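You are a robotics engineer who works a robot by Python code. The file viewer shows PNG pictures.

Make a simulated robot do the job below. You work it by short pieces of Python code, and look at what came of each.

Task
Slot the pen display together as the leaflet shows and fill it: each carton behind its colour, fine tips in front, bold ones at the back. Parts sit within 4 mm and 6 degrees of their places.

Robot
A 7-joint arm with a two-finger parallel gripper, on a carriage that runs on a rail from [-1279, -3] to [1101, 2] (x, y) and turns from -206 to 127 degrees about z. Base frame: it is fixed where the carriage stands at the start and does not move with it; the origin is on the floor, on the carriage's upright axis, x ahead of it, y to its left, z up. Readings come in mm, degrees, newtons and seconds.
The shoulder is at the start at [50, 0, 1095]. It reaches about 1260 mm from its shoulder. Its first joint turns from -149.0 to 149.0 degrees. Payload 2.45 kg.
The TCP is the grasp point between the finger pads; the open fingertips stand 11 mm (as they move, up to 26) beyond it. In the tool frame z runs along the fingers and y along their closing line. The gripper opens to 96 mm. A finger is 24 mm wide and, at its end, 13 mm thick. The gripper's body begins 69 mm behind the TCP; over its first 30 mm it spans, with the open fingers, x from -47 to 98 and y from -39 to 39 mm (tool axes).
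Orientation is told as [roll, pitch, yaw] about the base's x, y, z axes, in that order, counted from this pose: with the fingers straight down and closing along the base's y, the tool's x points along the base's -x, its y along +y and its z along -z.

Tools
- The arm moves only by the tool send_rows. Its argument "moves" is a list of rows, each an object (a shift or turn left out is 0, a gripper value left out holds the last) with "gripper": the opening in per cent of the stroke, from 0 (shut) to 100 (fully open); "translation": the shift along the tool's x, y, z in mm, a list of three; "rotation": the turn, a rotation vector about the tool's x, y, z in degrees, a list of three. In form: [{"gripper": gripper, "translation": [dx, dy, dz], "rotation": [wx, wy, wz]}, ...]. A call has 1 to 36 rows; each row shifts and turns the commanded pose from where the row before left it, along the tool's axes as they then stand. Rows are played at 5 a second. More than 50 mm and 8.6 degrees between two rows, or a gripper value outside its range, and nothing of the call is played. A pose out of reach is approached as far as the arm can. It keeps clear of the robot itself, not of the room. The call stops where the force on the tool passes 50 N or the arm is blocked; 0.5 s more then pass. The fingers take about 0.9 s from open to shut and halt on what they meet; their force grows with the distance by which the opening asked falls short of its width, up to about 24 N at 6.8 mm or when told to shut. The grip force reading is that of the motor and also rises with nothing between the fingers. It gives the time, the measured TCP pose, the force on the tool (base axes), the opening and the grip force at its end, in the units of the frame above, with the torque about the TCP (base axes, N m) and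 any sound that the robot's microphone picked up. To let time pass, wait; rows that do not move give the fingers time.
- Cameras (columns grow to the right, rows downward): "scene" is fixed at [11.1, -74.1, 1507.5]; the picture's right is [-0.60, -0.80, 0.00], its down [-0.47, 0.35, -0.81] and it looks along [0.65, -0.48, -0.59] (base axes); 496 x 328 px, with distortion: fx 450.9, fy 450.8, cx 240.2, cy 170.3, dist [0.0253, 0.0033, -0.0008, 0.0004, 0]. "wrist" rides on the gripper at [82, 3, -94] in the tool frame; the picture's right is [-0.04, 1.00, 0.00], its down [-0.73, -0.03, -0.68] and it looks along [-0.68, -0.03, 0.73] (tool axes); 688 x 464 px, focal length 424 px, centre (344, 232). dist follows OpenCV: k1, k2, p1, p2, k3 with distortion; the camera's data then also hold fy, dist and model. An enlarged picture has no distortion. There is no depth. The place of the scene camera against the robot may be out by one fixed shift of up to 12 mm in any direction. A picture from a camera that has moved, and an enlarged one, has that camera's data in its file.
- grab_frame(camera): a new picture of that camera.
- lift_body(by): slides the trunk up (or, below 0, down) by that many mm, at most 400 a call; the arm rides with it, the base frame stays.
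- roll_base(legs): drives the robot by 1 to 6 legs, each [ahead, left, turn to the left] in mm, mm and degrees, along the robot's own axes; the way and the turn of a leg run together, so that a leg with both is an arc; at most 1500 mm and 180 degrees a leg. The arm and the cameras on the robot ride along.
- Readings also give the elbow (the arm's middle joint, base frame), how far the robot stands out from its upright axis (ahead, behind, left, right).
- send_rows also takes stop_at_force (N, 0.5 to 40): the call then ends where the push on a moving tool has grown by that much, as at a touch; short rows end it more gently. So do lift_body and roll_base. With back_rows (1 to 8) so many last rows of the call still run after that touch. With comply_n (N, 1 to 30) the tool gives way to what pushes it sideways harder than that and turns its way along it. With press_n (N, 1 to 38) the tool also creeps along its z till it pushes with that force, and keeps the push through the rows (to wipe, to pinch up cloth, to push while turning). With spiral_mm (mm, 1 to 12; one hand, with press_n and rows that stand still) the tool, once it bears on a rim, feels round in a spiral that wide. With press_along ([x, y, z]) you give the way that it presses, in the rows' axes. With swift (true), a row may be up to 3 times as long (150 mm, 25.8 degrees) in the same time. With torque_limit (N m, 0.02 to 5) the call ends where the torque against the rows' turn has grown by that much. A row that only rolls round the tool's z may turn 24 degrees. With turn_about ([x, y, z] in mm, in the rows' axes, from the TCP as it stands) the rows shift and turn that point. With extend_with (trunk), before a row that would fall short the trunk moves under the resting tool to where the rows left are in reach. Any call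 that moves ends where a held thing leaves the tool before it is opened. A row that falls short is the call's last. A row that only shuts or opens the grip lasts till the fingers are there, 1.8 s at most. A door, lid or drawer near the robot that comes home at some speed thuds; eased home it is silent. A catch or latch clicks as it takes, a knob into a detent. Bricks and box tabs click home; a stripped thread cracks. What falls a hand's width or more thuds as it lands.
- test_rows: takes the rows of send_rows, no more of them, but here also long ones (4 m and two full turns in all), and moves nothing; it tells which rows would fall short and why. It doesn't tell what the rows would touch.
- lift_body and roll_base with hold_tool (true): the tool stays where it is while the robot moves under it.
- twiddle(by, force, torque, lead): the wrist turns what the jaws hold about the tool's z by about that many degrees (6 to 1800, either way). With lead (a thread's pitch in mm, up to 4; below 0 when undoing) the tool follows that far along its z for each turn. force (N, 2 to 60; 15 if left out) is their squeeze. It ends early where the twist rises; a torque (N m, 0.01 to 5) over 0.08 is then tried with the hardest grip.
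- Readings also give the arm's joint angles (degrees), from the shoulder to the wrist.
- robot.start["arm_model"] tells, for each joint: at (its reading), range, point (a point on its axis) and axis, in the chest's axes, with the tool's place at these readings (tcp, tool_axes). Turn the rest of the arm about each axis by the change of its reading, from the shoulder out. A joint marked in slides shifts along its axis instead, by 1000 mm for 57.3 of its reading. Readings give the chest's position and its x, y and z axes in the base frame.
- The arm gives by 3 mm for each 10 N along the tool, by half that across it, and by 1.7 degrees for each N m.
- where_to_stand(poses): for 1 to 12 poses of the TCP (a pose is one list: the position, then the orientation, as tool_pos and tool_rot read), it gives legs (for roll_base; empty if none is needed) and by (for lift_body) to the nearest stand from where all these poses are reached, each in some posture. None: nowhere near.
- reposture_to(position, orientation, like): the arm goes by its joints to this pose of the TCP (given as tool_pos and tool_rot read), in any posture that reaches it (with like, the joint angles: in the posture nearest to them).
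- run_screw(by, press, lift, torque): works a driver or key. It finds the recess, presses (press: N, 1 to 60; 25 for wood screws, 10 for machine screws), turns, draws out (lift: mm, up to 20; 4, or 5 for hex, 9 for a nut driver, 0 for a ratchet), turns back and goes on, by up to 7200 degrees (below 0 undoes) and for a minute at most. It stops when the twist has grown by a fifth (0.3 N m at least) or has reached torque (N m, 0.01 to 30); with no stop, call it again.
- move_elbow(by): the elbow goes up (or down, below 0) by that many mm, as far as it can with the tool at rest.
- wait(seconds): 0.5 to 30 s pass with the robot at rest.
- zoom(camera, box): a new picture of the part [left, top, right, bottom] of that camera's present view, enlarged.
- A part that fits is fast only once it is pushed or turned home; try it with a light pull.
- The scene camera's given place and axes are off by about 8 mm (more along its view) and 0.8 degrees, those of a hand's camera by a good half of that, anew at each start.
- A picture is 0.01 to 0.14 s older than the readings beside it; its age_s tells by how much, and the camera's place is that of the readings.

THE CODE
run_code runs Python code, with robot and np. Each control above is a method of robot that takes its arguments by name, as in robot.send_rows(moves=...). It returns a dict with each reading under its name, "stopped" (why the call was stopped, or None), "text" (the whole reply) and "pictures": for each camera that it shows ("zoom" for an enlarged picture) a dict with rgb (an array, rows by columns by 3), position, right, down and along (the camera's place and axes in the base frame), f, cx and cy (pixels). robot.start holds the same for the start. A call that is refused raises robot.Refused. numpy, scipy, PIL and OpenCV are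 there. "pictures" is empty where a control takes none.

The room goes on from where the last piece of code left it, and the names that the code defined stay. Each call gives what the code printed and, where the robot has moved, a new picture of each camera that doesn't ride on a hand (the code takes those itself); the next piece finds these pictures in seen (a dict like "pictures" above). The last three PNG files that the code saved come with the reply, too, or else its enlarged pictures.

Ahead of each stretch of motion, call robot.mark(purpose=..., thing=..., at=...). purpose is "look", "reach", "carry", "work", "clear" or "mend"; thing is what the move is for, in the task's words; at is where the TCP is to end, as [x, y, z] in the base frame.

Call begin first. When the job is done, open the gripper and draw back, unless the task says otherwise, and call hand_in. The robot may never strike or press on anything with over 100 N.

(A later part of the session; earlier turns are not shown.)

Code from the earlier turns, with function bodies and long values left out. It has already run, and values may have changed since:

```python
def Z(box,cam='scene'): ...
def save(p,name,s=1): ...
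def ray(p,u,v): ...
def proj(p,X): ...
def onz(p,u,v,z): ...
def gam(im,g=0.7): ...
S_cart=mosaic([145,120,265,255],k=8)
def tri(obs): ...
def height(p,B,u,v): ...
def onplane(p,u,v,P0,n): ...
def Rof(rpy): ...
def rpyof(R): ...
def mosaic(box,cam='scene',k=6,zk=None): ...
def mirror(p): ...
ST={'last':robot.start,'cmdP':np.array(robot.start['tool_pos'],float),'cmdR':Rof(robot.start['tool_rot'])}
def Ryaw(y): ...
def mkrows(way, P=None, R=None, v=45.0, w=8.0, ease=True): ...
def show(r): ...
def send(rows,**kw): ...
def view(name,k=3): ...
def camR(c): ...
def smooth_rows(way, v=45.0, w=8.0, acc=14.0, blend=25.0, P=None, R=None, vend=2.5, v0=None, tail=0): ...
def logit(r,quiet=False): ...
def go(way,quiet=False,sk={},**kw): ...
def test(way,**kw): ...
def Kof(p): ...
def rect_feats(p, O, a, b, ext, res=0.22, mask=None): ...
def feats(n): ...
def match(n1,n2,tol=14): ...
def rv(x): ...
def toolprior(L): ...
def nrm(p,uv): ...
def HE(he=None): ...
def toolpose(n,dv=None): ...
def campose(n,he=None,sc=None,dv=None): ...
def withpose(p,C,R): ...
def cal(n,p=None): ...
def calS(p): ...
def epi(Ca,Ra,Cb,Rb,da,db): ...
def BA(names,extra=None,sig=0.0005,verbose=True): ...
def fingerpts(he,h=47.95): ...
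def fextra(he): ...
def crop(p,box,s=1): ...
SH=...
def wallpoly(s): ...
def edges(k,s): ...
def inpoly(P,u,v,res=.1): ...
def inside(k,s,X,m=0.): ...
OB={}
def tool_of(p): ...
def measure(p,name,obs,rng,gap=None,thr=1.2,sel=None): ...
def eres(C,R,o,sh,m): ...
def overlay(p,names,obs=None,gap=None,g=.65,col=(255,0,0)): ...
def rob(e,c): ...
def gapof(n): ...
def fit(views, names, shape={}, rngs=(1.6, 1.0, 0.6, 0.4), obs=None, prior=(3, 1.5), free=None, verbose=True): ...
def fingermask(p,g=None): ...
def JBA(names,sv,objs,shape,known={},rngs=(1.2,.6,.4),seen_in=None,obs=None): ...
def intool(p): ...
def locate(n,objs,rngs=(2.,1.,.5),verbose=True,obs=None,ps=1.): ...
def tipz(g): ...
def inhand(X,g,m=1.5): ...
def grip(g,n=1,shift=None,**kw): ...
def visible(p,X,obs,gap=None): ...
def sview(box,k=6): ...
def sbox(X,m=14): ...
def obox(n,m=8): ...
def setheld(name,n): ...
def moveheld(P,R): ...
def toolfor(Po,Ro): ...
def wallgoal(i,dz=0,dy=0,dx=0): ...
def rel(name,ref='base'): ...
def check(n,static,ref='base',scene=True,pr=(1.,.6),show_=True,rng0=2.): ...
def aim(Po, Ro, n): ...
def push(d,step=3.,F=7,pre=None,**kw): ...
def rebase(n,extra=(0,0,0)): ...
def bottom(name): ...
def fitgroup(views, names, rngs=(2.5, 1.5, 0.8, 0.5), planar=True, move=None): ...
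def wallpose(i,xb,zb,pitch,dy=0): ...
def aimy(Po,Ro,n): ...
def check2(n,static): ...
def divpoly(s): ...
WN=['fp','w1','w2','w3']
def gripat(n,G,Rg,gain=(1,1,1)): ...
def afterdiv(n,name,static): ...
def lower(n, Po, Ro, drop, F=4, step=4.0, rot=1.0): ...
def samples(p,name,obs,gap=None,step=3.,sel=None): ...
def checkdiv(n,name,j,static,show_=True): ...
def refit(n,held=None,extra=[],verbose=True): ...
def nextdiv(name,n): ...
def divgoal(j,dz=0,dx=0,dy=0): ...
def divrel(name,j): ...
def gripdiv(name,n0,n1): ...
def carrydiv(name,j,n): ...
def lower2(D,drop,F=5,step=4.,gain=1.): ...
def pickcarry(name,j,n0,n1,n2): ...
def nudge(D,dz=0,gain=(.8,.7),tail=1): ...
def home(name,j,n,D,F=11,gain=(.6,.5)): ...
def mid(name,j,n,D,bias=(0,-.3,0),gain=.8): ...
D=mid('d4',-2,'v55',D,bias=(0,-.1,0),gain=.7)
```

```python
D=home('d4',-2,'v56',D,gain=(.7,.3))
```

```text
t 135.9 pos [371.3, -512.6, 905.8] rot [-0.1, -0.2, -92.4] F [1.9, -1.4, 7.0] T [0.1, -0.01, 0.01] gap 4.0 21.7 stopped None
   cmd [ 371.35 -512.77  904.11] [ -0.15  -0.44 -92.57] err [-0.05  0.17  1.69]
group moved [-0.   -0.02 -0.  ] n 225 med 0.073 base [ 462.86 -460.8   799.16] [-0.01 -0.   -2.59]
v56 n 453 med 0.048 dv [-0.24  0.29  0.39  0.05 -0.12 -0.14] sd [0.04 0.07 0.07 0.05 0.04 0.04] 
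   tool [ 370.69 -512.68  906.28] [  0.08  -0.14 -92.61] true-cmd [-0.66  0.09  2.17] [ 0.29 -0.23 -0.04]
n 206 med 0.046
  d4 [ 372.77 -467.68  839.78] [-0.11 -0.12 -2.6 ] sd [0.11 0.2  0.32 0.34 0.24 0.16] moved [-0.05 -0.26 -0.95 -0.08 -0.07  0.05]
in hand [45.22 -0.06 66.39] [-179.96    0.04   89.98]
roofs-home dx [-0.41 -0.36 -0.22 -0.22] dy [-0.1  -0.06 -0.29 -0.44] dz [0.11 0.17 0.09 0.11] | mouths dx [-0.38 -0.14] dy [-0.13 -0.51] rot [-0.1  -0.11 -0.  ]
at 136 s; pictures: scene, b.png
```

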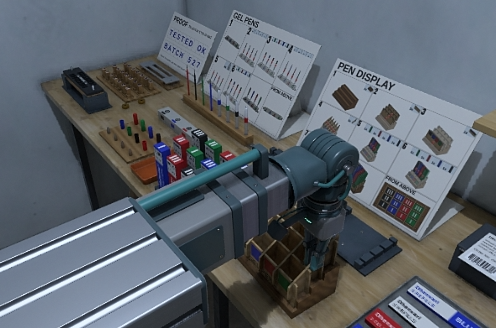

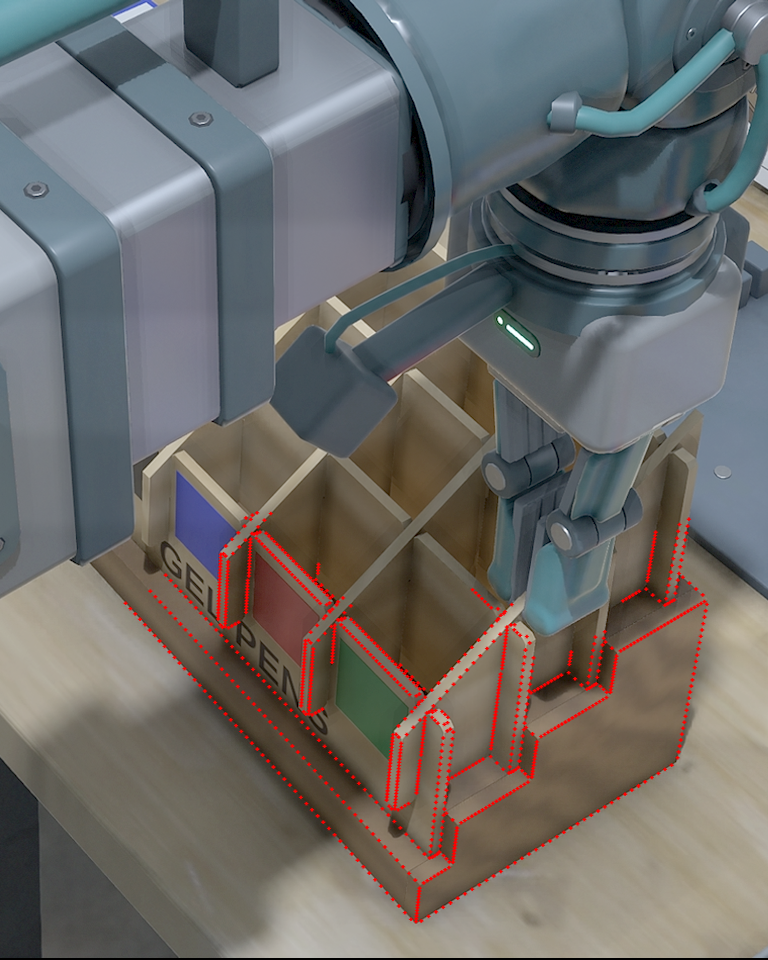

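```python
a=calS(S_cart); v1=cal('v1'); k=1/.6
for n,s,w in [('blue fine FL',(69,201),(850,240)),('blue fine FR',(129,258),(735,245)),('blue fine BR',(202,229),(731,307)),('blue fine BL',(134,174),(841,305)),('red bold FL',(172,294),(662,248)),('red bold FR',(237,357),(549,252)),('black bold BL',(431,67),(806,499)),('green bold FR',(484,591),(184,267))]:
    print(n,*tri([(a,*s),(v1,w[0]*k,w[1]*k)]))
P=tri([(a,484,591),(v1,184*k,267*k)])[0]; print(height(a,P,505,945))
```

```text
blue fine FL [ 833.03 -435.55  932.37] [1.01 1.01]
blue fine FR [ 795.29 -435.12  932.84] [0.69 0.69]
blue fine BR [ 795.34 -459.4   933.31] [0.54 0.54]
blue fine BL [ 833.42 -458.71  933.9 ] [0.34 0.34]
red bold FL [ 771.23 -435.44  933.06] [1.01 1.01]
red bold FR [ 733.75 -435.08  932.86] [0.7 0.7]
black bold BL [ 834.51 -564.03  932.7 ] [0.24 0.24]
green bold FR [ 609.2  -435.6   931.03] [0.17 0.17]
[ 609.14 -435.69  805.17]
at 136 s; pictures: none, as the robot has not moved
```

```python
SH['cart'].update(w=38.,d=24.,H=126.)   # H: the part seen above the tray, for now
grid=[['green3','black1','blue2'],['black2','blue3','red1'],['red3','green1','green2'],['blue1','red2','black3']]
CN=[]
for i in range(4):
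    for j in range(3):
        OB[grid[i][j]]=dict(k='cart',P=np.array([628.3+62*i,-447.3-52.3*j,933.]),R=np.eye(3)); CN.append(grid[i][j])
obc={n:OB[n] for n in CN}
fit([(a,None),(v1,95.9),(cal('v2'),95.9)],CN,{'cart':['w','d']},obs=obc,prior=(1.5,1.5,1.5,.3,.3,.7),rngs=(2,1.2,.7))
save(overlay(a,CN,obs=obc,col=(255,255,0)),'a.png'); save(overlay(crop(v1,(250,100,1500,900)),CN,obs=obc,gap=95.9,col=(255,255,0)),'b.png')
```

```text
n 2347 med 0.07
  green3 [ 628.58 -447.67  933.72] [0.01 0.06 0.7 ] sd [0.09 0.09 0.14 0.07 0.08 0.16] moved [ 0.28 -0.37  0.72  0.01  0.06  0.7 ]
  black1 [ 628.38 -499.66  933.96] [0.03 0.03 0.15] sd [0.08 0.11 0.17 0.11 0.11 0.2 ] moved [ 0.08 -0.06  0.96  0.03  0.03  0.15]
  blue2 [ 628.51 -551.55  933.59] [0.02 0.1  0.36] sd [0.07 0.12 0.12 0.12 0.12 0.21] moved [0.21 0.35 0.59 0.02 0.1  0.36]
  black2 [ 690.55 -447.74  933.82] [ 0.09 -0.01 -0.44] sd [0.08 0.1  0.15 0.09 0.07 0.18] moved [ 0.25 -0.44  0.82  0.09 -0.01 -0.44]
  blue3 [ 690.53 -499.7   933.49] [-0.06  0.13  0.87] sd [0.06 0.11 0.13 0.2  0.08 0.19] moved [ 0.23 -0.1   0.49 -0.06  0.13  0.87]
  red1 [ 690.65 -551.69  933.43] [-0.25  0.06 -0.08] sd [0.06 0.12 0.12 0.13 0.05 0.17] moved [ 0.35  0.21  0.43 -0.25  0.06 -0.08]
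  red3 [ 752.43 -447.66  933.67] [ 0.11 -0.1  -0.13] sd [0.09 0.12 0.17 0.1  0.07 0.22] moved [ 0.13 -0.36  0.67  0.11 -0.1  -0.13]
  green1 [ 752.63 -499.7   933.43] [-0.06  0.01 -0.01] sd [0.08 0.13 0.16 0.22 0.2  0.3 ] moved [ 0.33 -0.1   0.43 -0.06  0.01 -0.01]
  green2 [ 752.68 -551.66  933.4 ] [-0.11 -0.08 -0.13] sd [0.08 0.14 0.15 0.23 0.22 0.31] moved [ 0.38  0.24  0.4  -0.11 -0.08 -0.13]
  blue1 [ 814.46 -447.8   933.52] [ 0.09 -0.1  -0.7 ] sd [0.08 0.13 0.19 0.11 0.07 0.17] moved [ 0.16 -0.5   0.52  0.09 -0.1  -0.7 ]
  red2 [ 814.5  -499.7   933.44] [0.01 0.08 0.05] sd [0.09 0.15 0.17 0.23 0.07 0.19] moved [ 0.2  -0.1   0.44  0.01  0.08  0.05]
  black3 [ 814.55 -551.66  933.36] [0.08 0.08 0.1 ] sd [0.08 0.16 0.15 0.22 0.07 0.18] moved [0.25 0.24 0.36 0.08 0.08 0.1 ]
  cart {'w': np.float64(37.544), 'd': np.float64(23.453), 'H': 126.0}
at 136 s; pictures: a.png, b.png
```

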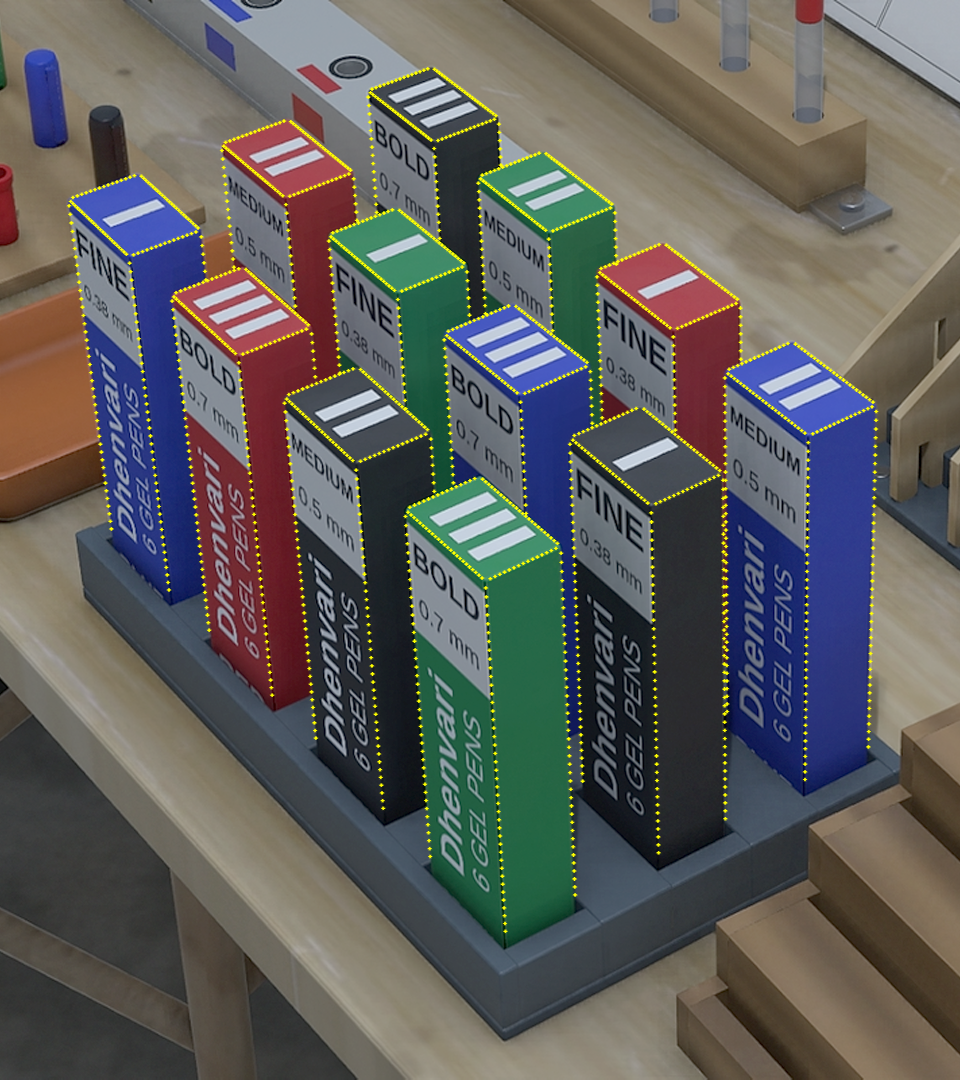

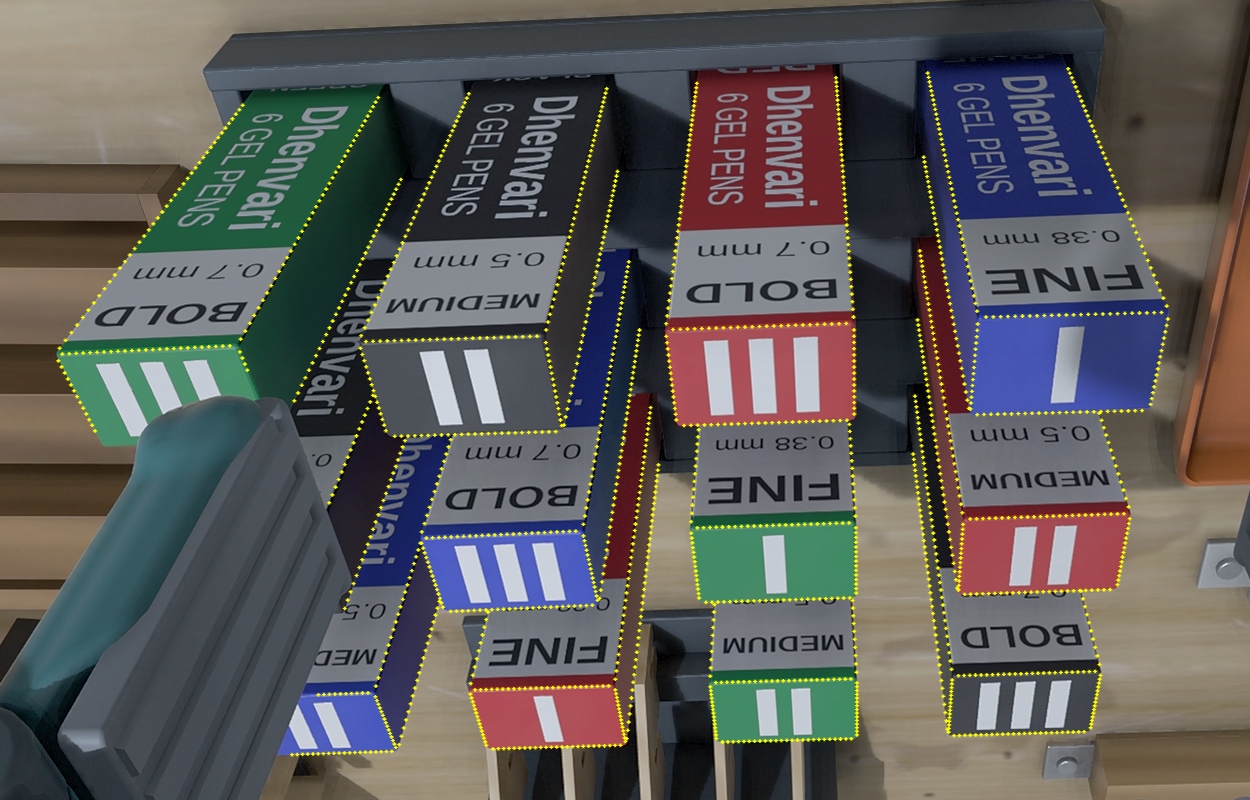

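```python
PL=['d0','d1','d2','d3','d4']; DISP=['base']+WN+PL
def tipz(g): return 25.8-(55-np.sqrt(55**2-(g/2+.85-11)**2))
_edges=edges
def edges(k,s):
    E=_edges(k,s)
    if k=='cart':
        w,d,H=s['w']/2,s['d']/2,s['H']; P=[(-w,-d),(w,-d),(w,d),(-w,d)]
        E=np.concatenate([E,np.array([[(*P[i],-H),(*P[(i+1)%4],-H)] for i in range(4)],float)])
    return E
SH['cart']['H']=149.
robot.mark(purpose='clear',thing='last divider',at=[371,-513,951])
r=send([{'translation':[float(x) for x in ST['cmdR'].T@np.array([0,0,1.5])],'gripper':16.},{'gripper':16.}]); ST['cmdP']=ST['cmdP']+[0,0,1.5]; logit(r)
r=robot.lift_body(by=45); ST['last']=r; ST['cmdP']=ST['cmdP']+[0,0,45]; logit(r)
print(r['chest position'])
OPEN=48.5
G=OB['green3']['P']+[0,0,32]
robot.mark(purpose='reach',thing='bold green carton',at=[float(G[0]),float(G[1]),947.])
P0=ST['cmdP']
way=[([P0[0]+5,P0[1]+5,975],None,OPEN),([G[0],G[1],990],Ryaw(-89.5)),(G,None,None,12)]
test(way,blend=20); r=go(way,blend=20,tail=1)
TR=list(CN)
view('c1'); locate('c1',TR,rngs=(3,1.5,.7))
P,R=toolpose('c1'); print('carton in tool',R.T@(OB['green3']['P']-P))
save(overlay(cal('c1'),TR+DISP,gap=gapof('c1'),col=(255,255,0)),'a.png',0.6)
```

```text
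t 137.0 pos [372.7, -512.1, 904.5] rot [-0.5, -0.6, -92.5] F [-0.2, -0.1, 0.3] T [0.0, 0.03, 0.03] gap 14.4 0.0 stopped None
   cmd [ 371.35 -512.77  905.61] [ -0.15  -0.44 -92.57] err [ 1.35  0.67 -1.11]
t 138.3 pos [372.3, -513.7, 948.1] rot [-0.5, -0.6, -92.5] F [-0.3, -0.3, 0.0] T [-0.01, 0.01, -0.02] gap 14.4 0.0 stopped None
   cmd [ 371.35 -512.77  950.61] [ -0.15  -0.44 -92.57] err [ 0.95 -0.93 -2.51]
[331.8, -0.3, 1139.1]
12 every row is in reach
t 141.1 pos [628.4, -446.8, 966.0] rot [0.0, -0.1, -89.9] F [-0.7, -0.6, 1.4] T [0.04, -0.04, 0.01] gap 46.7 0.0 stopped None
   cmd [ 628.58 -447.67  965.72] [  0.    0.  -89.5] err [-0.18  0.87  0.28]
c1 n 575 med 0.105 dv [-0.61 -0.07  0.    0.06  0.01 -0.01] sd [0.05 0.06 0.06 0.03 0.02 0.02] 
   tool [ 627.81 -446.93  965.6 ] [ -0.01  -0.02 -89.9 ] true-cmd [-0.77  0.74 -0.12] [-0.02  0.01 -0.4 ]
carton in tool [-0.73  0.77 31.88]
at 141 s; pictures: scene, a.png
```

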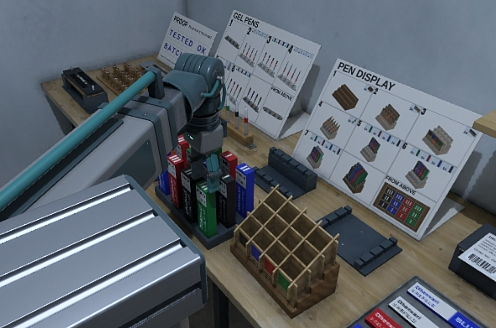

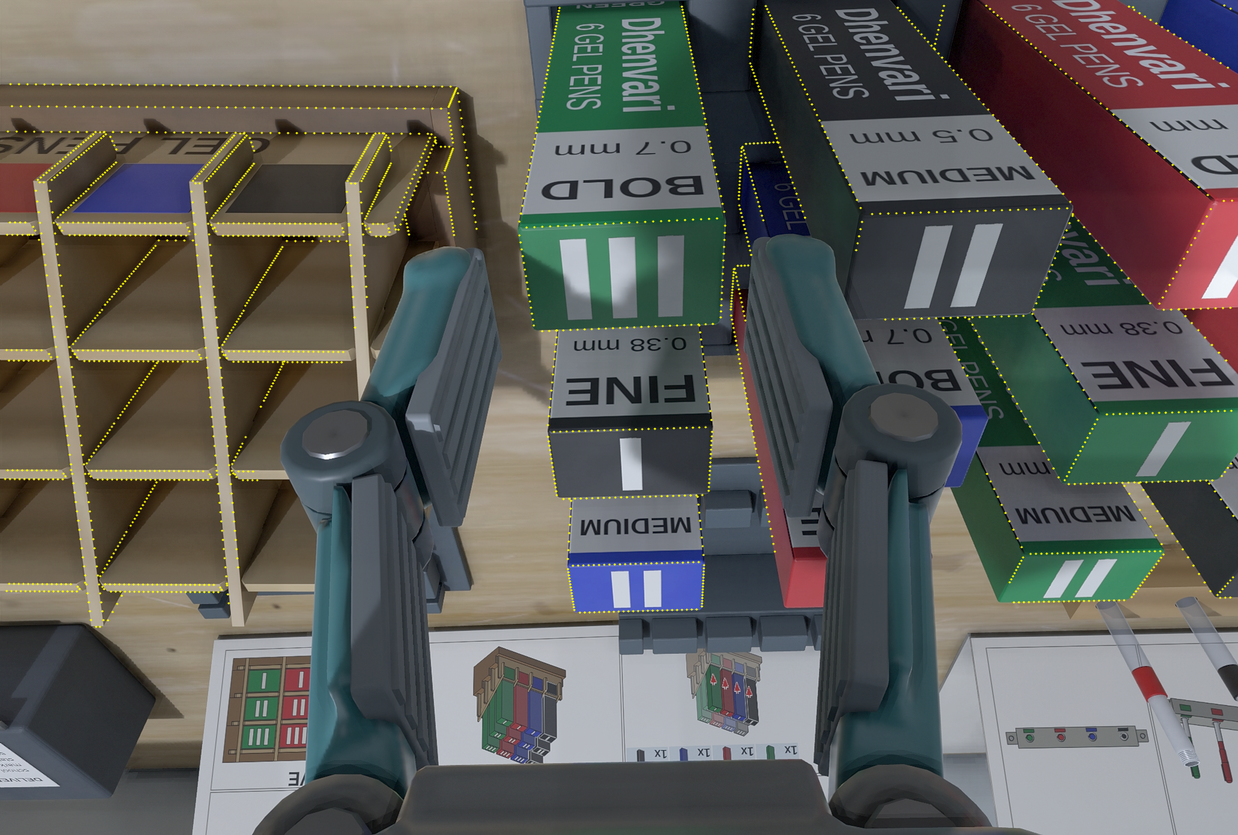

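```python
locate('c1',TR+DISP,rngs=(1.,.6))
near=['green3','black1','blue2','black2','green1','green2']
fit([(calS(S_cart),None),(cal('v1'),95.9),(cal('c1'),gapof('c1'))],near,{'cart':['w','d']},obs={n:OB[n] for n in CN},prior=(.7,.7,.7,.2,.2,.5),rngs=(1.2,.8),verbose=True)
def gripcart(name,n0,n1,depth):
    P,R=toolpose(n0); G=OB[name]['P']+[0,0,25.2-depth]; d=G-P; d[:2]*=.75
    P0=ST['cmdP']; rows,Q,Rq=smooth_rows([(P0+[d[0],d[1],d[2]*.35],None),(P0+d,None)],v=8,blend=2)
    rows+=[{'gripper':32.}]
    r=send(rows); assert not r['stopped'],r['stopped']
    ST['cmdP']=Q; logit(r)
    view(n1); rest=[c for c in TR if c!=name]
    locate(n1,rest+DISP,rngs=(2,1,.6))
    fit([(cal(n1),gapof(n1))],[name],prior=(1,.6,.3,.3,.5,.8),rngs=(1.5,.8)); setheld(name,n1)
    save(overlay(cal(n1),TR+DISP,gap=gapof(n1),col=(255,255,0)),'a.png',0.5)
    return r
r=gripcart('green3','c1','c2',11)
```

```text
c1 n 1326 med 0.113 dv [-0.58 -0.13 -0.04  0.03 -0.01  0.03] sd [0.04 0.04 0.04 0.02 0.01 0.01] 
   tool [ 627.84 -446.99  965.56] [  0.01  -0.06 -89.87] true-cmd [-0.73  0.69 -0.16] [-0.06 -0.01 -0.37]
n 1516 med 0.078
  green3 [ 628.55 -447.74  933.65] [ 0.11 -0.    0.72] sd [0.06 0.07 0.11 0.05 0.04 0.14] moved [-0.03 -0.07 -0.07  0.11 -0.07  0.02]
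  black1 [ 628.52 -499.63  933.85] [0.04 0.12 0.2 ] sd [0.06 0.1  0.12 0.09 0.09 0.19] moved [ 0.14  0.03 -0.12  0.01  0.09  0.05]
  blue2 [ 628.6  -551.46  933.74] [-0.01  0.15  0.45] sd [0.06 0.11 0.1  0.1  0.1  0.19] moved [ 0.09  0.09  0.14 -0.02  0.05  0.09]
  black2 [ 690.54 -447.8   933.68] [ 0.14  0.01 -0.65] sd [0.06 0.07 0.11 0.05 0.04 0.13] moved [-0.01 -0.06 -0.14  0.05  0.02 -0.21]
  green1 [ 752.64 -499.63  933.54] [-0.11  0.2  -0.19] sd [0.07 0.11 0.12 0.15 0.14 0.21] moved [ 0.01  0.07  0.11 -0.06  0.18 -0.19]
  green2 [ 752.68 -551.66  933.42] [-0.1  -0.04 -0.22] sd [0.07 0.12 0.1  0.16 0.16 0.24] moved [ 0.    0.    0.01  0.01  0.04 -0.09]
  cart {'w': np.float64(37.537), 'd': np.float64(23.442), 'H': 149.0}
t 143.3 pos [629.3, -448.1, 948.6] rot [-0.1, -0.1, -89.4] F [0.4, -0.6, 0.8] T [-0.01, -0.03, -0.04] gap 37.6 23.1 stopped None
   cmd [ 629.11 -448.24  948.01] [  0.    0.  -89.5] err [0.19 0.14 0.59]
c2 n 1128 med 0.117 dv [-0.6   0.48 -0.31  0.02 -0.09 -0.05] sd [0.05 0.04 0.04 0.02 0.02 0.01] 
   tool [ 629.08 -447.94  948.2 ] [  0.01  -0.03 -89.48] true-cmd [-0.02  0.3   0.19] [-0.03 -0.01  0.02]
n 102 med 0.062
  green3 [ 629.16 -448.33  933.26] [-0.08  0.24  0.4 ] sd [0.1  0.17 0.23 0.14 0.07 0.43] moved [ 0.61 -0.59 -0.39 -0.2   0.24 -0.32]
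in hand [-0.38  0.07 14.93] [179.95  -0.25  90.12]
at 143 s; pictures: scene, a.png
```

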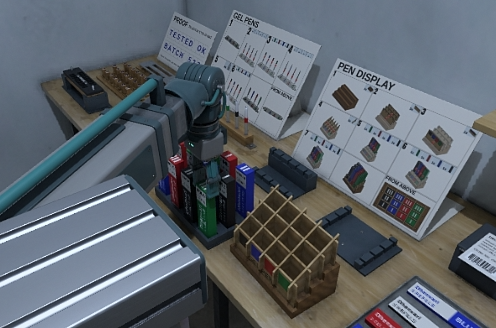

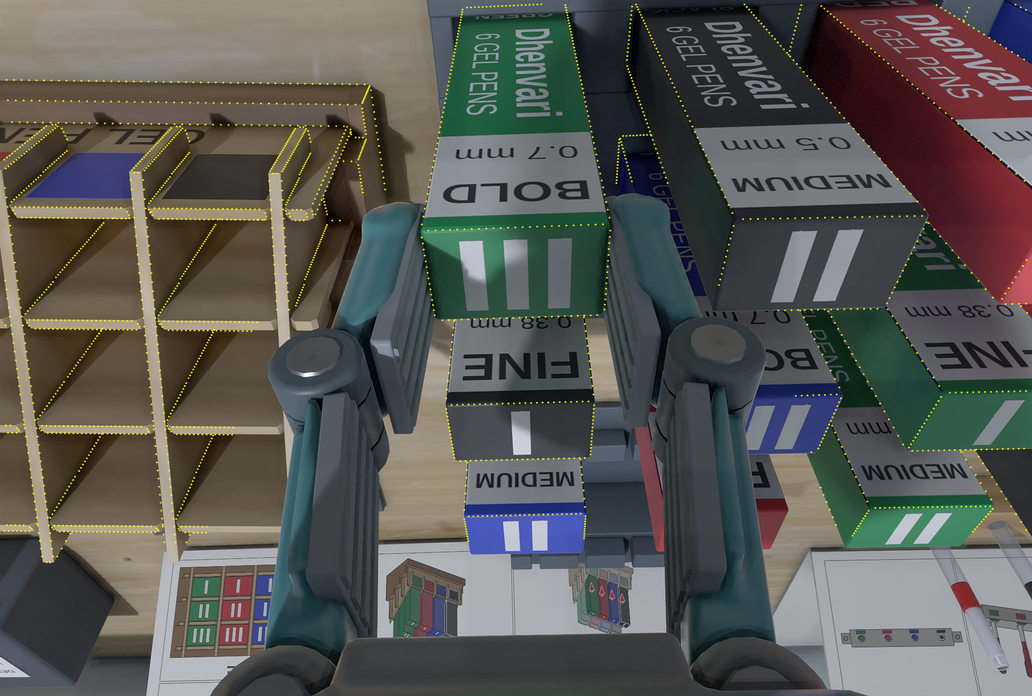

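```python
COL={'green':0,'red':1,'blue':2,'black':3}
def cell(name): return int(name[-1])-1,COL[name[:-1]]
def cellxy(name):
    r,c=cell(name); b=OB['base']; x=(c-1.5)*SH['wall']['sp']
    W=np.array([(OB[n]['P']+OB[n]['R']@[x,0,-10]-b['P'])@b['R'] for n in WN[r:r+2]]).mean(0); return np.array([-.58+x,W[1],20.*(r+1)])
def cartgoal(name,dz=0,dx=0,dy=0):
    b=OB['base']; return b['P']+b['R']@(cellxy(name)+[dx,dy,dz+SH['cart']['H']]),b['R']
def cartrel(name,quiet=False):
    o,b=OB[name],OB['base']; X=(np.array([[0,0,-SH['cart']['H']],[0,0,0]])@o['R'].T+o['P']-b['P'])@b['R']-cellxy(name)
    if not quiet: print(name,'foot',X[0],'top',X[1],'rot',rel(name)[1])
    return X
INB=[]
def checkcart(n,name,rng0=2.5,shape={}):
    view(n); moveheld(*toolpose(n)); st=DISP+INB+[c for c in TR if c!=name]
    locate(n,st,rngs=(rng0,1.,.6)); moveheld(*toolpose(n))
    ST['sv']=sview(obox(name,12))
    fit([(cal(n),gapof(n)),(ST['sv'],None)],[name],shape,prior=(.7,.7,.7,.8,.5,.6),rngs=(2,1.2,.7)); setheld(name,n)
    save(overlay(cal(n),st+[name],gap=gapof(n),col=(255,255,0)),'a.png',0.5)
    save(overlay(ST['sv'],st+[name],col=(255,255,0)),'b.png',min(1.3,900/ST['sv']['rgb'].shape[0]))
    return cartrel(name)
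def carrycart(name,n,shape={}):
    TR.remove(name); nm,t,M=ST['held']; r_,c_=cell(name)
    Pg,Rg=toolfor(*cartgoal(name,dz=68,dy=.8)); P0=ST['cmdP']; top=P0[2]+163
    robot.mark(purpose='carry',thing=['fine','medium','bold'][r_]+' '+name[:-1]+' carton',at=[float(x) for x in toolfor(*cartgoal(name,dz=11 if c_ else 0))[0]])
    side=OB['base']['R']@np.array([14. if c_ else 0,14. if r_<2 else 0,0])
    way=[([P0[0],P0[1],P0[2]+35],None,None,18),([P0[0],P0[1],top],None)]
    if r_<2: way+=[([575,-505+(1-r_)*25,top],None)]
    way+=[([Pg[0]+side[0]+10,Pg[1]+side[1],max(top-6,Pg[2]+14) if r_==2 else Pg[2]+22],Rg),(Pg,Rg,None,9)]
    test(way,blend=22); r=go(way,blend=22,tail=1)
    assert r['finger_gap']>35 and not r['stopped']
    return checkcart(n,name,shape=shape)
X=carrycart('green3','c3',{'cart':['H']})
```

```text
15 every row is in reach
t 146.8 pos [391.8, -544.6, 1089.7] rot [0.5, 0.0, -92.4] F [0.3, -0.7, -0.5] T [-0.01, 0.02, 0.04] gap 37.6 23.1 stopped None
   cmd [ 391.71 -543.34 1091.09] [  0.25   0.04 -92.47] err [ 0.09 -1.26 -1.39]
c3 n 305 med 0.057 dv [-0.37  0.27 -0.09  0.06 -0.04 -0.22] sd [0.19 0.19 0.15 0.05 0.05 0.03] 
   tool [ 391.82 -544.17 1090.13] [  0.5    0.11 -92.64] true-cmd [ 0.11 -0.84 -0.96] [ 0.05 -0.25 -0.16]
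n 235 med 0.073
  green3 [ 392.1  -544.65 1075.06] [ 0.46 -0.22 -3.21] sd [0.08 0.15 0.18 0.1  0.07 0.25] moved [ 0.09 -0.12 -0.14  0.4   0.01 -0.45]
  cart {'w': np.float64(37.537), 'd': np.float64(23.442), 'H': np.float64(148.431)}
in hand [-0.49  0.16 15.07] [-179.66   -0.28   90.57]
green3 foot [ 0.86  1.07 67.47] top [  0.3   -0.13 215.9 ] rot [ 0.46 -0.21 -0.62]
at 147 s; pictures: scene, a.png, b.png
```

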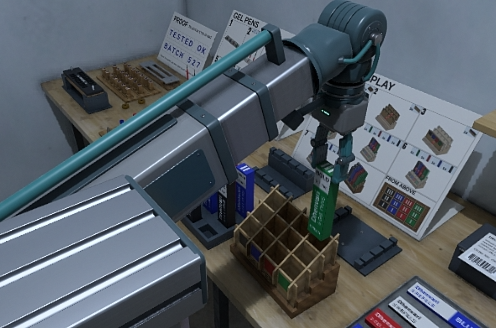

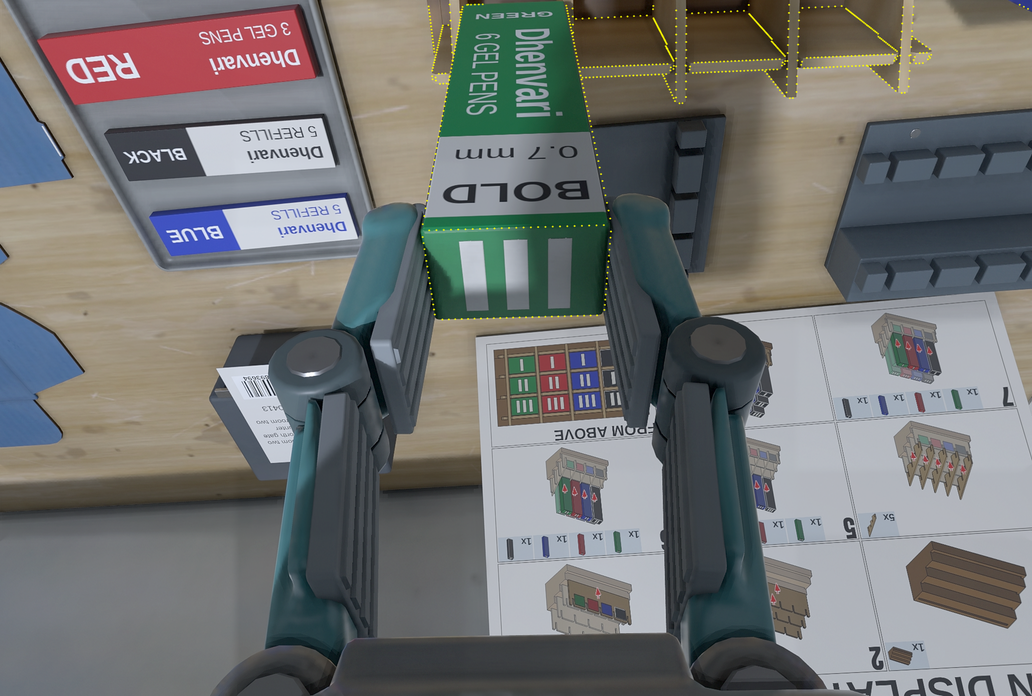

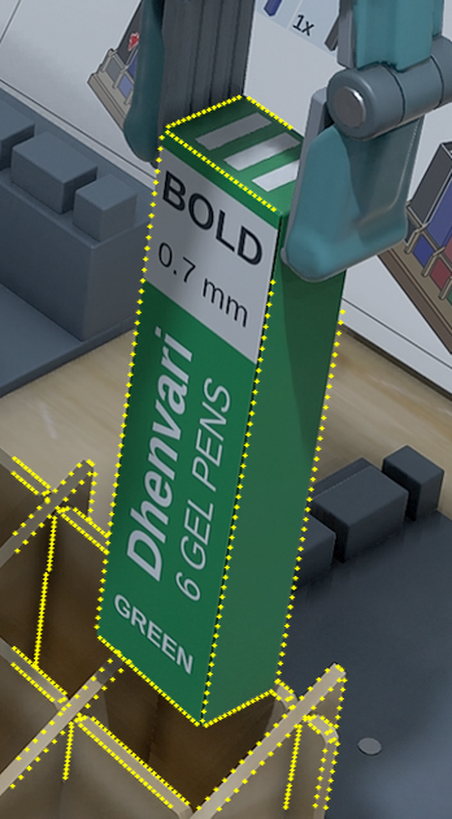

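```python
def lowercart(X,to,gain=.7,F=4,step=4.5,ty=.2,w=0.):
    e=X[0,:2]*(1-w)+X[1,:2]*w-[0,ty]; c=OB['base']['R']@np.array([-e[0]*gain,-e[1]*gain,0]); drop=X[0,2]-to; R=ST['cmdR']
    st=[min(2.,drop)]; rest=drop-st[0]
    if to<=0: m=int(np.ceil((rest-6)/step)); st+=[(rest-6)/m]*m+[2.,2.,2.]
    elif rest>0: m=int(np.ceil(rest/step)); st+=[rest/m]*m
    rows=[{'translation':[float(x) for x in R.T@(np.array([0,0,-s])+(c if i==0 else 0))]} for i,s in enumerate(st)]
    r=send(rows,stop_at_force=F); ST['cmdP']=ST['cmdP']+c-[0,0,drop]
    if r['stopped']:
        cm=robot.grab_frame(camera='wrist')['pictures']['wrist']; P1,_,P2,_=toolprior({'r':r,'cam':cm}); ST['cmdP'][2]=(P1[2]+P2[2])/2
    logit(r); return r
r=lowercart(X,47,ty=.3)
X=checkcart('c4','green3',rng0=2)
```

```text
t 148.4 pos [390.5, -543.8, 1070.2] rot [0.5, 0.0, -92.4] F [0.9, -0.7, -0.7] T [0.0, 0.01, 0.0] gap 37.6 22.5 stopped None
   cmd [ 391.08 -543.84 1070.62] [  0.25   0.04 -92.47] err [-0.58  0.04 -0.42]
c4 n 318 med 0.056 dv [-0.69  0.48  0.3   0.05 -0.04 -0.23] sd [0.16 0.17 0.14 0.05 0.05 0.03] 
   tool [ 389.83 -543.8  1071.11] [  0.51   0.11 -92.64] true-cmd [-1.25  0.04  0.49] [ 0.05 -0.26 -0.17]
n 222 med 0.068
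  green3 [ 390.13 -544.31 1055.97] [ 0.44 -0.19 -3.36] sd [0.08 0.13 0.16 0.07 0.06 0.24] moved [ 0.02 -0.03 -0.07 -0.01  0.04 -0.15]
in hand [-0.53  0.18 15.15] [-179.67   -0.32   90.72]
green3 foot [-1.19  1.27 48.38] top [ -1.69   0.12 196.81] rot [ 0.45 -0.18 -0.77]
at 148 s; pictures: scene, a.png, b.png
```

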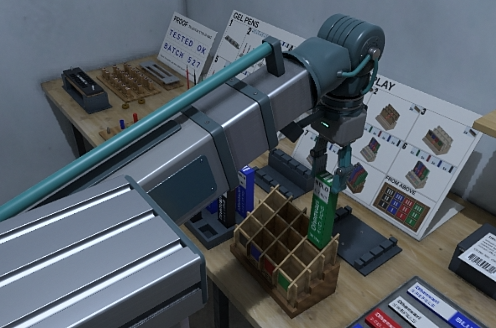

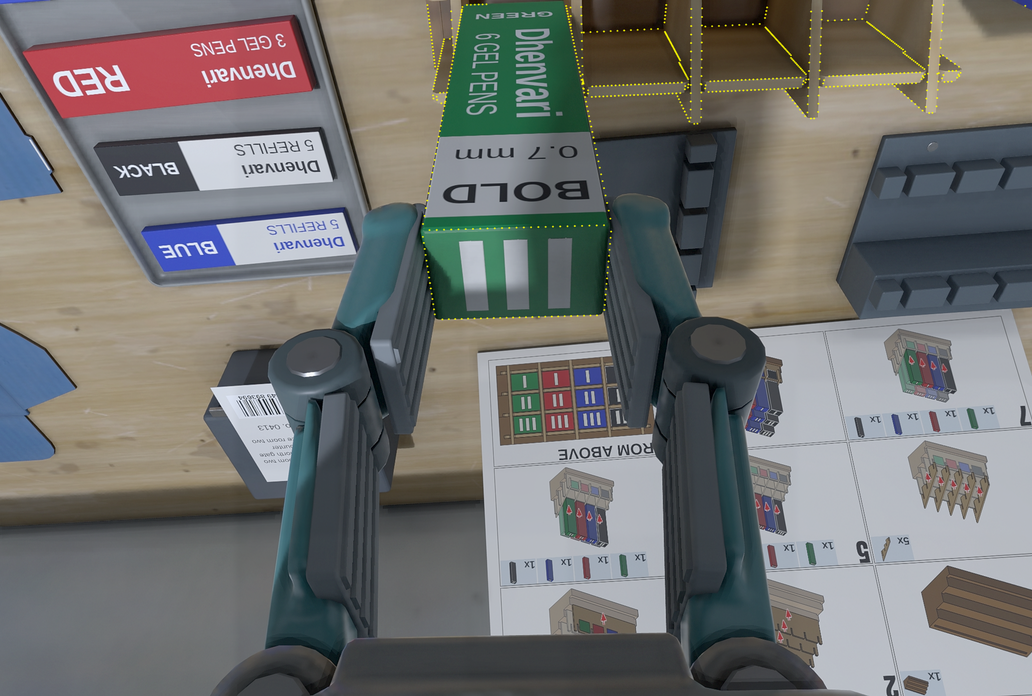

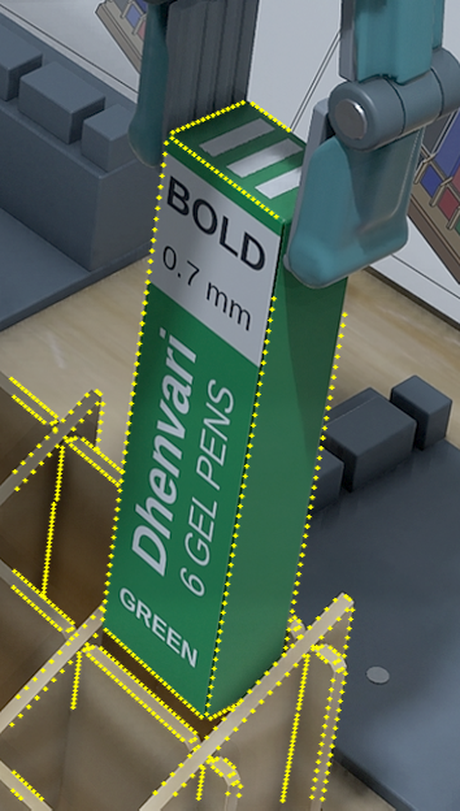

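```python
r=lowercart(X,-2,gain=.85,ty=-.4,F=5)
X=checkcart('c5','green3',rng0=2)
```

```text
t 152.0 pos [393.0, -544.7, 1023.3] rot [0.3, 0.1, -92.4] F [-0.2, -0.4, -0.3] T [0.03, 0.05, 0.0] gap 37.6 23.2 stopped stopped in row 14: the force on the tool changed by as much as was asked; the commanded pose now lies on the row's line, as far along as the tool got
   cmd [ 392.03 -545.31 1022.5 ] [  0.25   0.04 -92.47] err [0.97 0.61 0.8 ]
c5 n 502 med 0.067 dv [-0.85  0.67  0.47  0.   -0.09 -0.22] sd [0.11 0.12 0.11 0.05 0.05 0.03] 
   tool [ 391.95 -544.34 1022.97] [  0.4    0.08 -92.68] true-cmd [-0.08  0.96  0.47] [ 0.03 -0.14 -0.2 ]
n 170 med 0.08
  green3 [ 392.25 -544.82 1007.88] [ 0.34  0.02 -3.47] sd [0.09 0.16 0.21 0.16 0.09 0.28] moved [ 0.04  0.04  0.06 -0.07  0.1  -0.07]
in hand [-0.49  0.22 15.09] [-179.75   -0.41   90.79]
green3 foot [0.42 0.61 0.3 ] top [  0.46  -0.29 148.72] rot [ 0.35  0.02 -0.88]
at 152 s; pictures: scene, a.png, b.png
```

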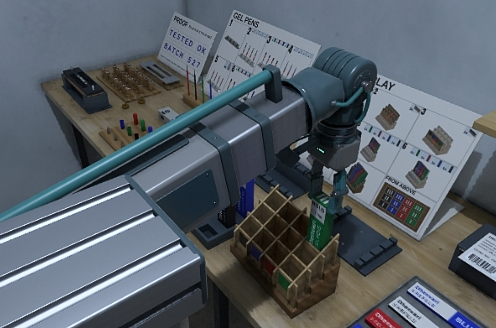

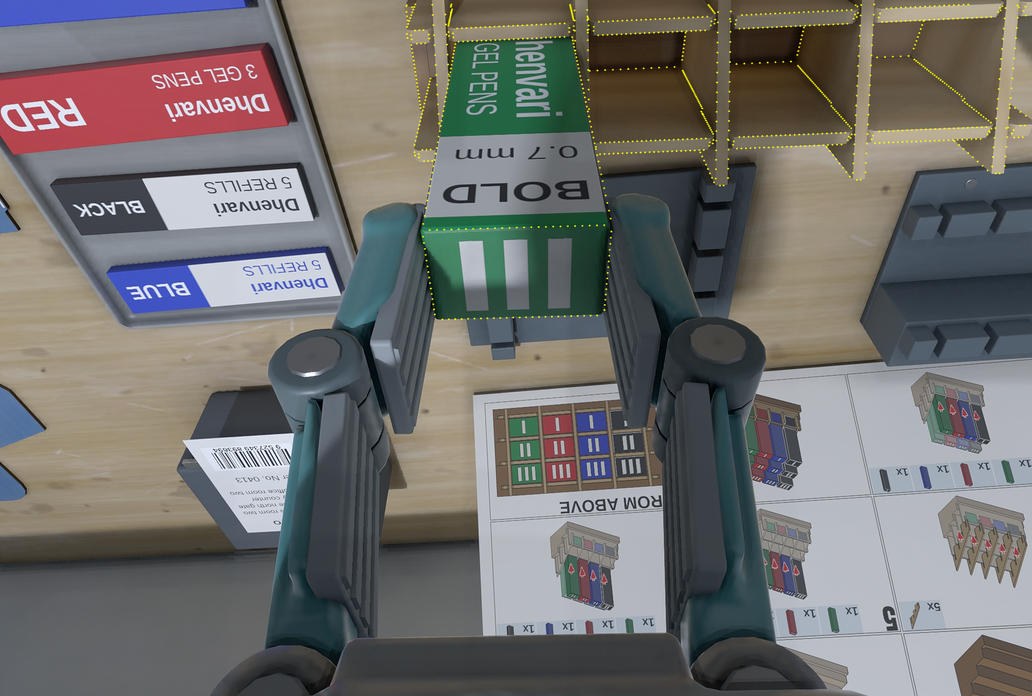

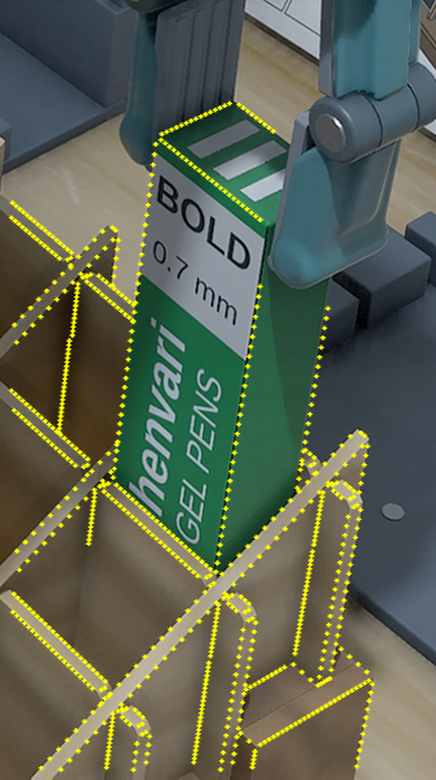

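```python
def label(name): return ['fine','medium','bold'][cell(name)[0]]+' '+name[:-1]+' carton'
def release(name):
    P0=ST['cmdP']; robot.mark(purpose='clear',thing=label(name),at=[float(P0[0]),float(P0[1]),float(max(P0[2]+22,1045))])
    r=send([{'gripper':OPEN}]); logit(r); INB.append(name)
    OB[name]['P'],OB[name]['R']=cartgoal(name)
def reachcart(name,n):
    G=OB[name]['P']+[0,0,32]; P0=ST['cmdP']; zt=max(P0[2]+22,1048)
    robot.mark(purpose='reach',thing=label(name),at=[float(G[0]),float(G[1]),949.])
    way=[([P0[0],P0[1],zt],None,OPEN,18)]
    if G[0]>660: f=(610-P0[0])/(G[0]-P0[0]); way+=[([610,P0[1]+f*(G[1]-P0[1]),1044],Ryaw(-90.5)),([G[0],G[1],992],Ryaw(-89.6))]
    else: way+=[([G[0],G[1],1040],Ryaw(-89.6))]
    way+=[(G,None,None,16)]
    test(way,blend=16); r=go(way,blend=16,tail=1)
    view(n); locate(n,TR+DISP,rngs=(3,1.5,.7))
    P,R=toolpose(n); t=R.T@(OB[name]['P']-P); print('carton in tool',t)
    return t
def placed(names):
    sv=sview([215,130,360,325]); ST['svb']=sv
    fitgroup([(sv,None)],['base']+WN,rngs=(1.,.5),move=PL+INB)
    fit([(sv,None)],names,prior=(1,1,.3,.5,.5,1.),rngs=(2,1.2,.7),verbose=False)
    for c in names: cartrel(c)
    save(overlay(sv,INB,col=(255,255,0)),'c.png',.7)
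release('green3')
t=reachcart('red3','c6'); placed(['green3'])
assert abs(t[1])<4 and abs(t[0])<4
r=gripcart('red3','c6','c7',9.5)
```

```text
t 152.7 pos [393.1, -544.7, 1023.2] rot [0.3, 0.1, -92.4] F [-0.2, 0.2, -0.1] T [-0.01, 0.0, 0.05] gap 46.6 0.1 stopped None
    mean force: [-0.15, -0.18, 0.2]
   cmd [ 392.03 -545.31 1022.5 ] [  0.25   0.04 -92.47] err [1.07 0.61 0.7 ]
14 every row is in reach
t 156.0 pos [751.6, -449.4, 967.1] rot [0.1, -0.2, -89.7] F [0.1, 0.1, -0.2] T [-0.04, -0.04, 0.02] gap 46.6 0.0 stopped None
   cmd [ 752.43 -447.66  965.67] [  0.    0.  -89.6] err [-0.83 -1.74  1.43]
c6 n 970 med 0.094 dv [-0.25  0.88  0.25  0.07  0.01 -0.01] sd [0.04 0.04 0.05 0.02 0.01 0.01] 
   tool [ 751.61 -449.76  967.07] [  0.11  -0.04 -89.73] true-cmd [-0.82 -2.1   1.4 ] [-0.04 -0.11 -0.13]
carton in tool [ 2.12  0.77 33.4 ]
group moved [0.04 0.   0.07] n 1078 med 0.09 base [ 462.84 -460.8   799.16] [-0.01 -0.   -2.52]
green3 foot [ 1.19 -0.35  0.06] top [  1.27   0.07 148.49] rot [-0.16  0.03 -0.57]
t 158.0 pos [753.6, -447.4, 948.9] rot [0.2, -0.1, -89.7] F [-0.6, -0.3, -0.3] T [0.0, 0.0, 0.02] gap 37.4 22.8 stopped None
   cmd [ 753.05 -446.09  947.96] [  0.    0.  -89.6] err [ 0.55 -1.31  0.94]
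c7 n 620 med 0.084 dv [-0.78  0.44 -0.03  0.08  0.01  0.01] sd [0.04 0.05 0.05 0.03 0.02 0.02] 
   tool [ 753.31 -447.    948.25] [  0.2    0.   -89.74] true-cmd [ 0.26 -0.91  0.29] [ 0.01 -0.2  -0.14]
n 102 med 0.081
  red3 [ 753.28 -448.25  933.34] [-0.03  0.31 -0.11] sd [0.1  0.17 0.23 0.14 0.07 0.4 ] moved [ 0.85 -0.59 -0.33 -0.14  0.4   0.02]
in hand [-1.25 -0.08 14.91] [179.97  -0.51  90.37]
at 158 s; pictures: scene, c.png, a.png
```

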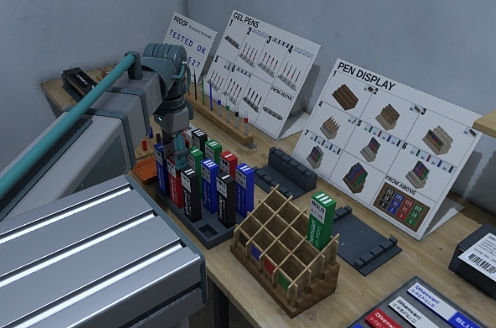

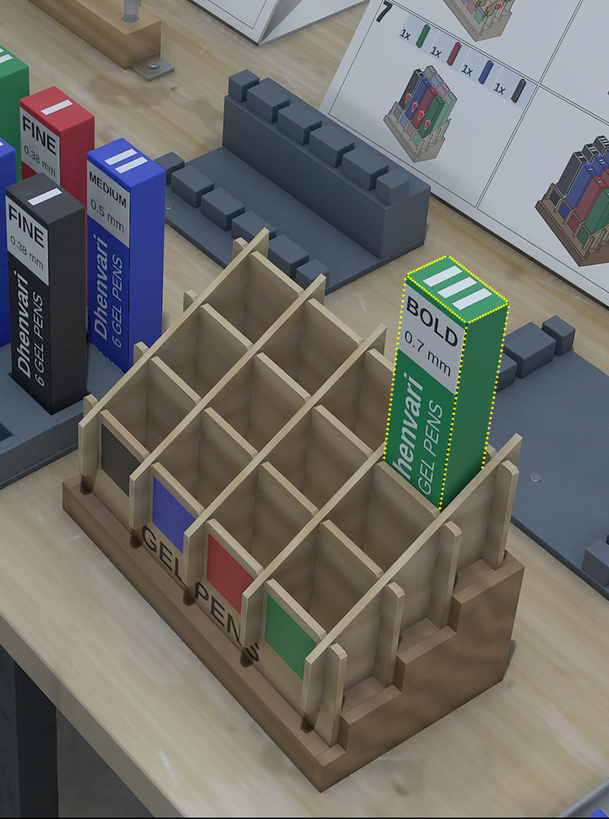

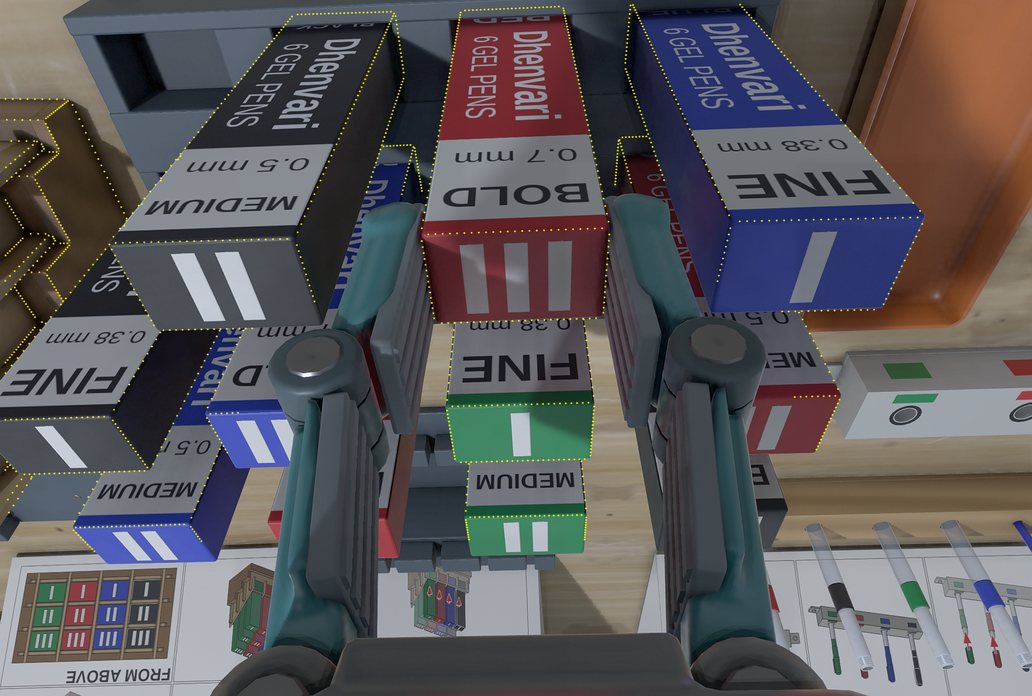

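```python
def refresh(sv):
    fitgroup([(sv,None)],['base'],rngs=(1.,.5),move=WN+PL)
    b=OB['base']
    for i,w in enumerate(WN): OB[w]['P']=b['P']+b['R']@[-.55,-11.15-30.44*i,62.03+20*i]; OB[w]['R']=b['R'].copy()
    for d,j in zip(PL,(0,2,1,-1,-2)): OB[d]['P'],OB[d]['R']=divgoal(j,dy=-.2)
    fit([(sv,None)],WN,prior=(.3,.5,.1,.5,.05,.1),rngs=(1.,.5),verbose=False)
    fit([(sv,None)],PL,prior=(.3,.5,.5,.3,.4,.15),rngs=(1.,.5),verbose=False)
    for w in WN+PL: print(w,*rel(w))
refresh(ST['svb'])
X=carrycart('red3','c8')
```

```text
group moved [-0.02  0.03 -0.07] n 278 med 0.085 base [ 462.88 -460.77  799.16] [-0.01 -0.   -2.59]
fp [ -0.54 -10.99  62.03] [0.   0.   0.01]
w1 [ -0.58 -41.45  82.03] [ 0.09 -0.    0.02]
w2 [ -0.66 -71.85 102.02] [ 0.04 -0.   -0.01]
w3 [  -0.7  -102.18  122.01] [-0.2  -0.    0.06]
d0 [ -0.46 -10.98  40.6 ] [-0.03  0.09  0.01]
d1 [ 88.34 -10.72  40.41] [-0.07  0.07  0.08]
d2 [ 43.91 -10.91  40.54] [-0.06  0.1   0.03]
d3 [-44.95 -11.3   40.61] [-0.06  0.09  0.01]
d4 [-89.48 -11.19  40.25] [ 0.1  -0.02  0.04]
18 every row is in reach
t 162.1 pos [437.9, -543.4, 1089.6] rot [0.6, -0.2, -92.3] F [0.0, -0.6, -0.3] T [0.02, 0.02, -0.01] gap 37.4 22.5 stopped None
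   cmd [ 436.21 -544.62 1090.51] [  0.51   0.03 -92.21] err [ 1.69  1.22 -0.91]
c8 n 301 med 0.084 dv [ 0.17  0.43 -0.86  0.02  0.13 -0.04] sd [0.15 0.12 0.13 0.04 0.04 0.03] 
   tool [ 437.75 -543.81 1088.84] [  0.39  -0.09 -92.35] true-cmd [ 1.55  0.81 -1.67] [-0.11  0.13 -0.14]
n 227 med 0.118
  red3 [ 438.02 -545.01 1074.02] [ 0.25  0.2  -3.44] sd [0.09 0.13 0.16 0.06 0.07 0.27] moved [ 0.31  0.08  0.09  0.38  0.06 -0.71]
in hand [-1.16  0.22 14.82] [-179.66   -0.59   91.08]
red3 foot [ 1.26  2.4  66.43] top [  1.77   1.74 214.86] rot [ 0.25  0.2  -0.85]
at 162 s; pictures: scene, a.png, b.png
```

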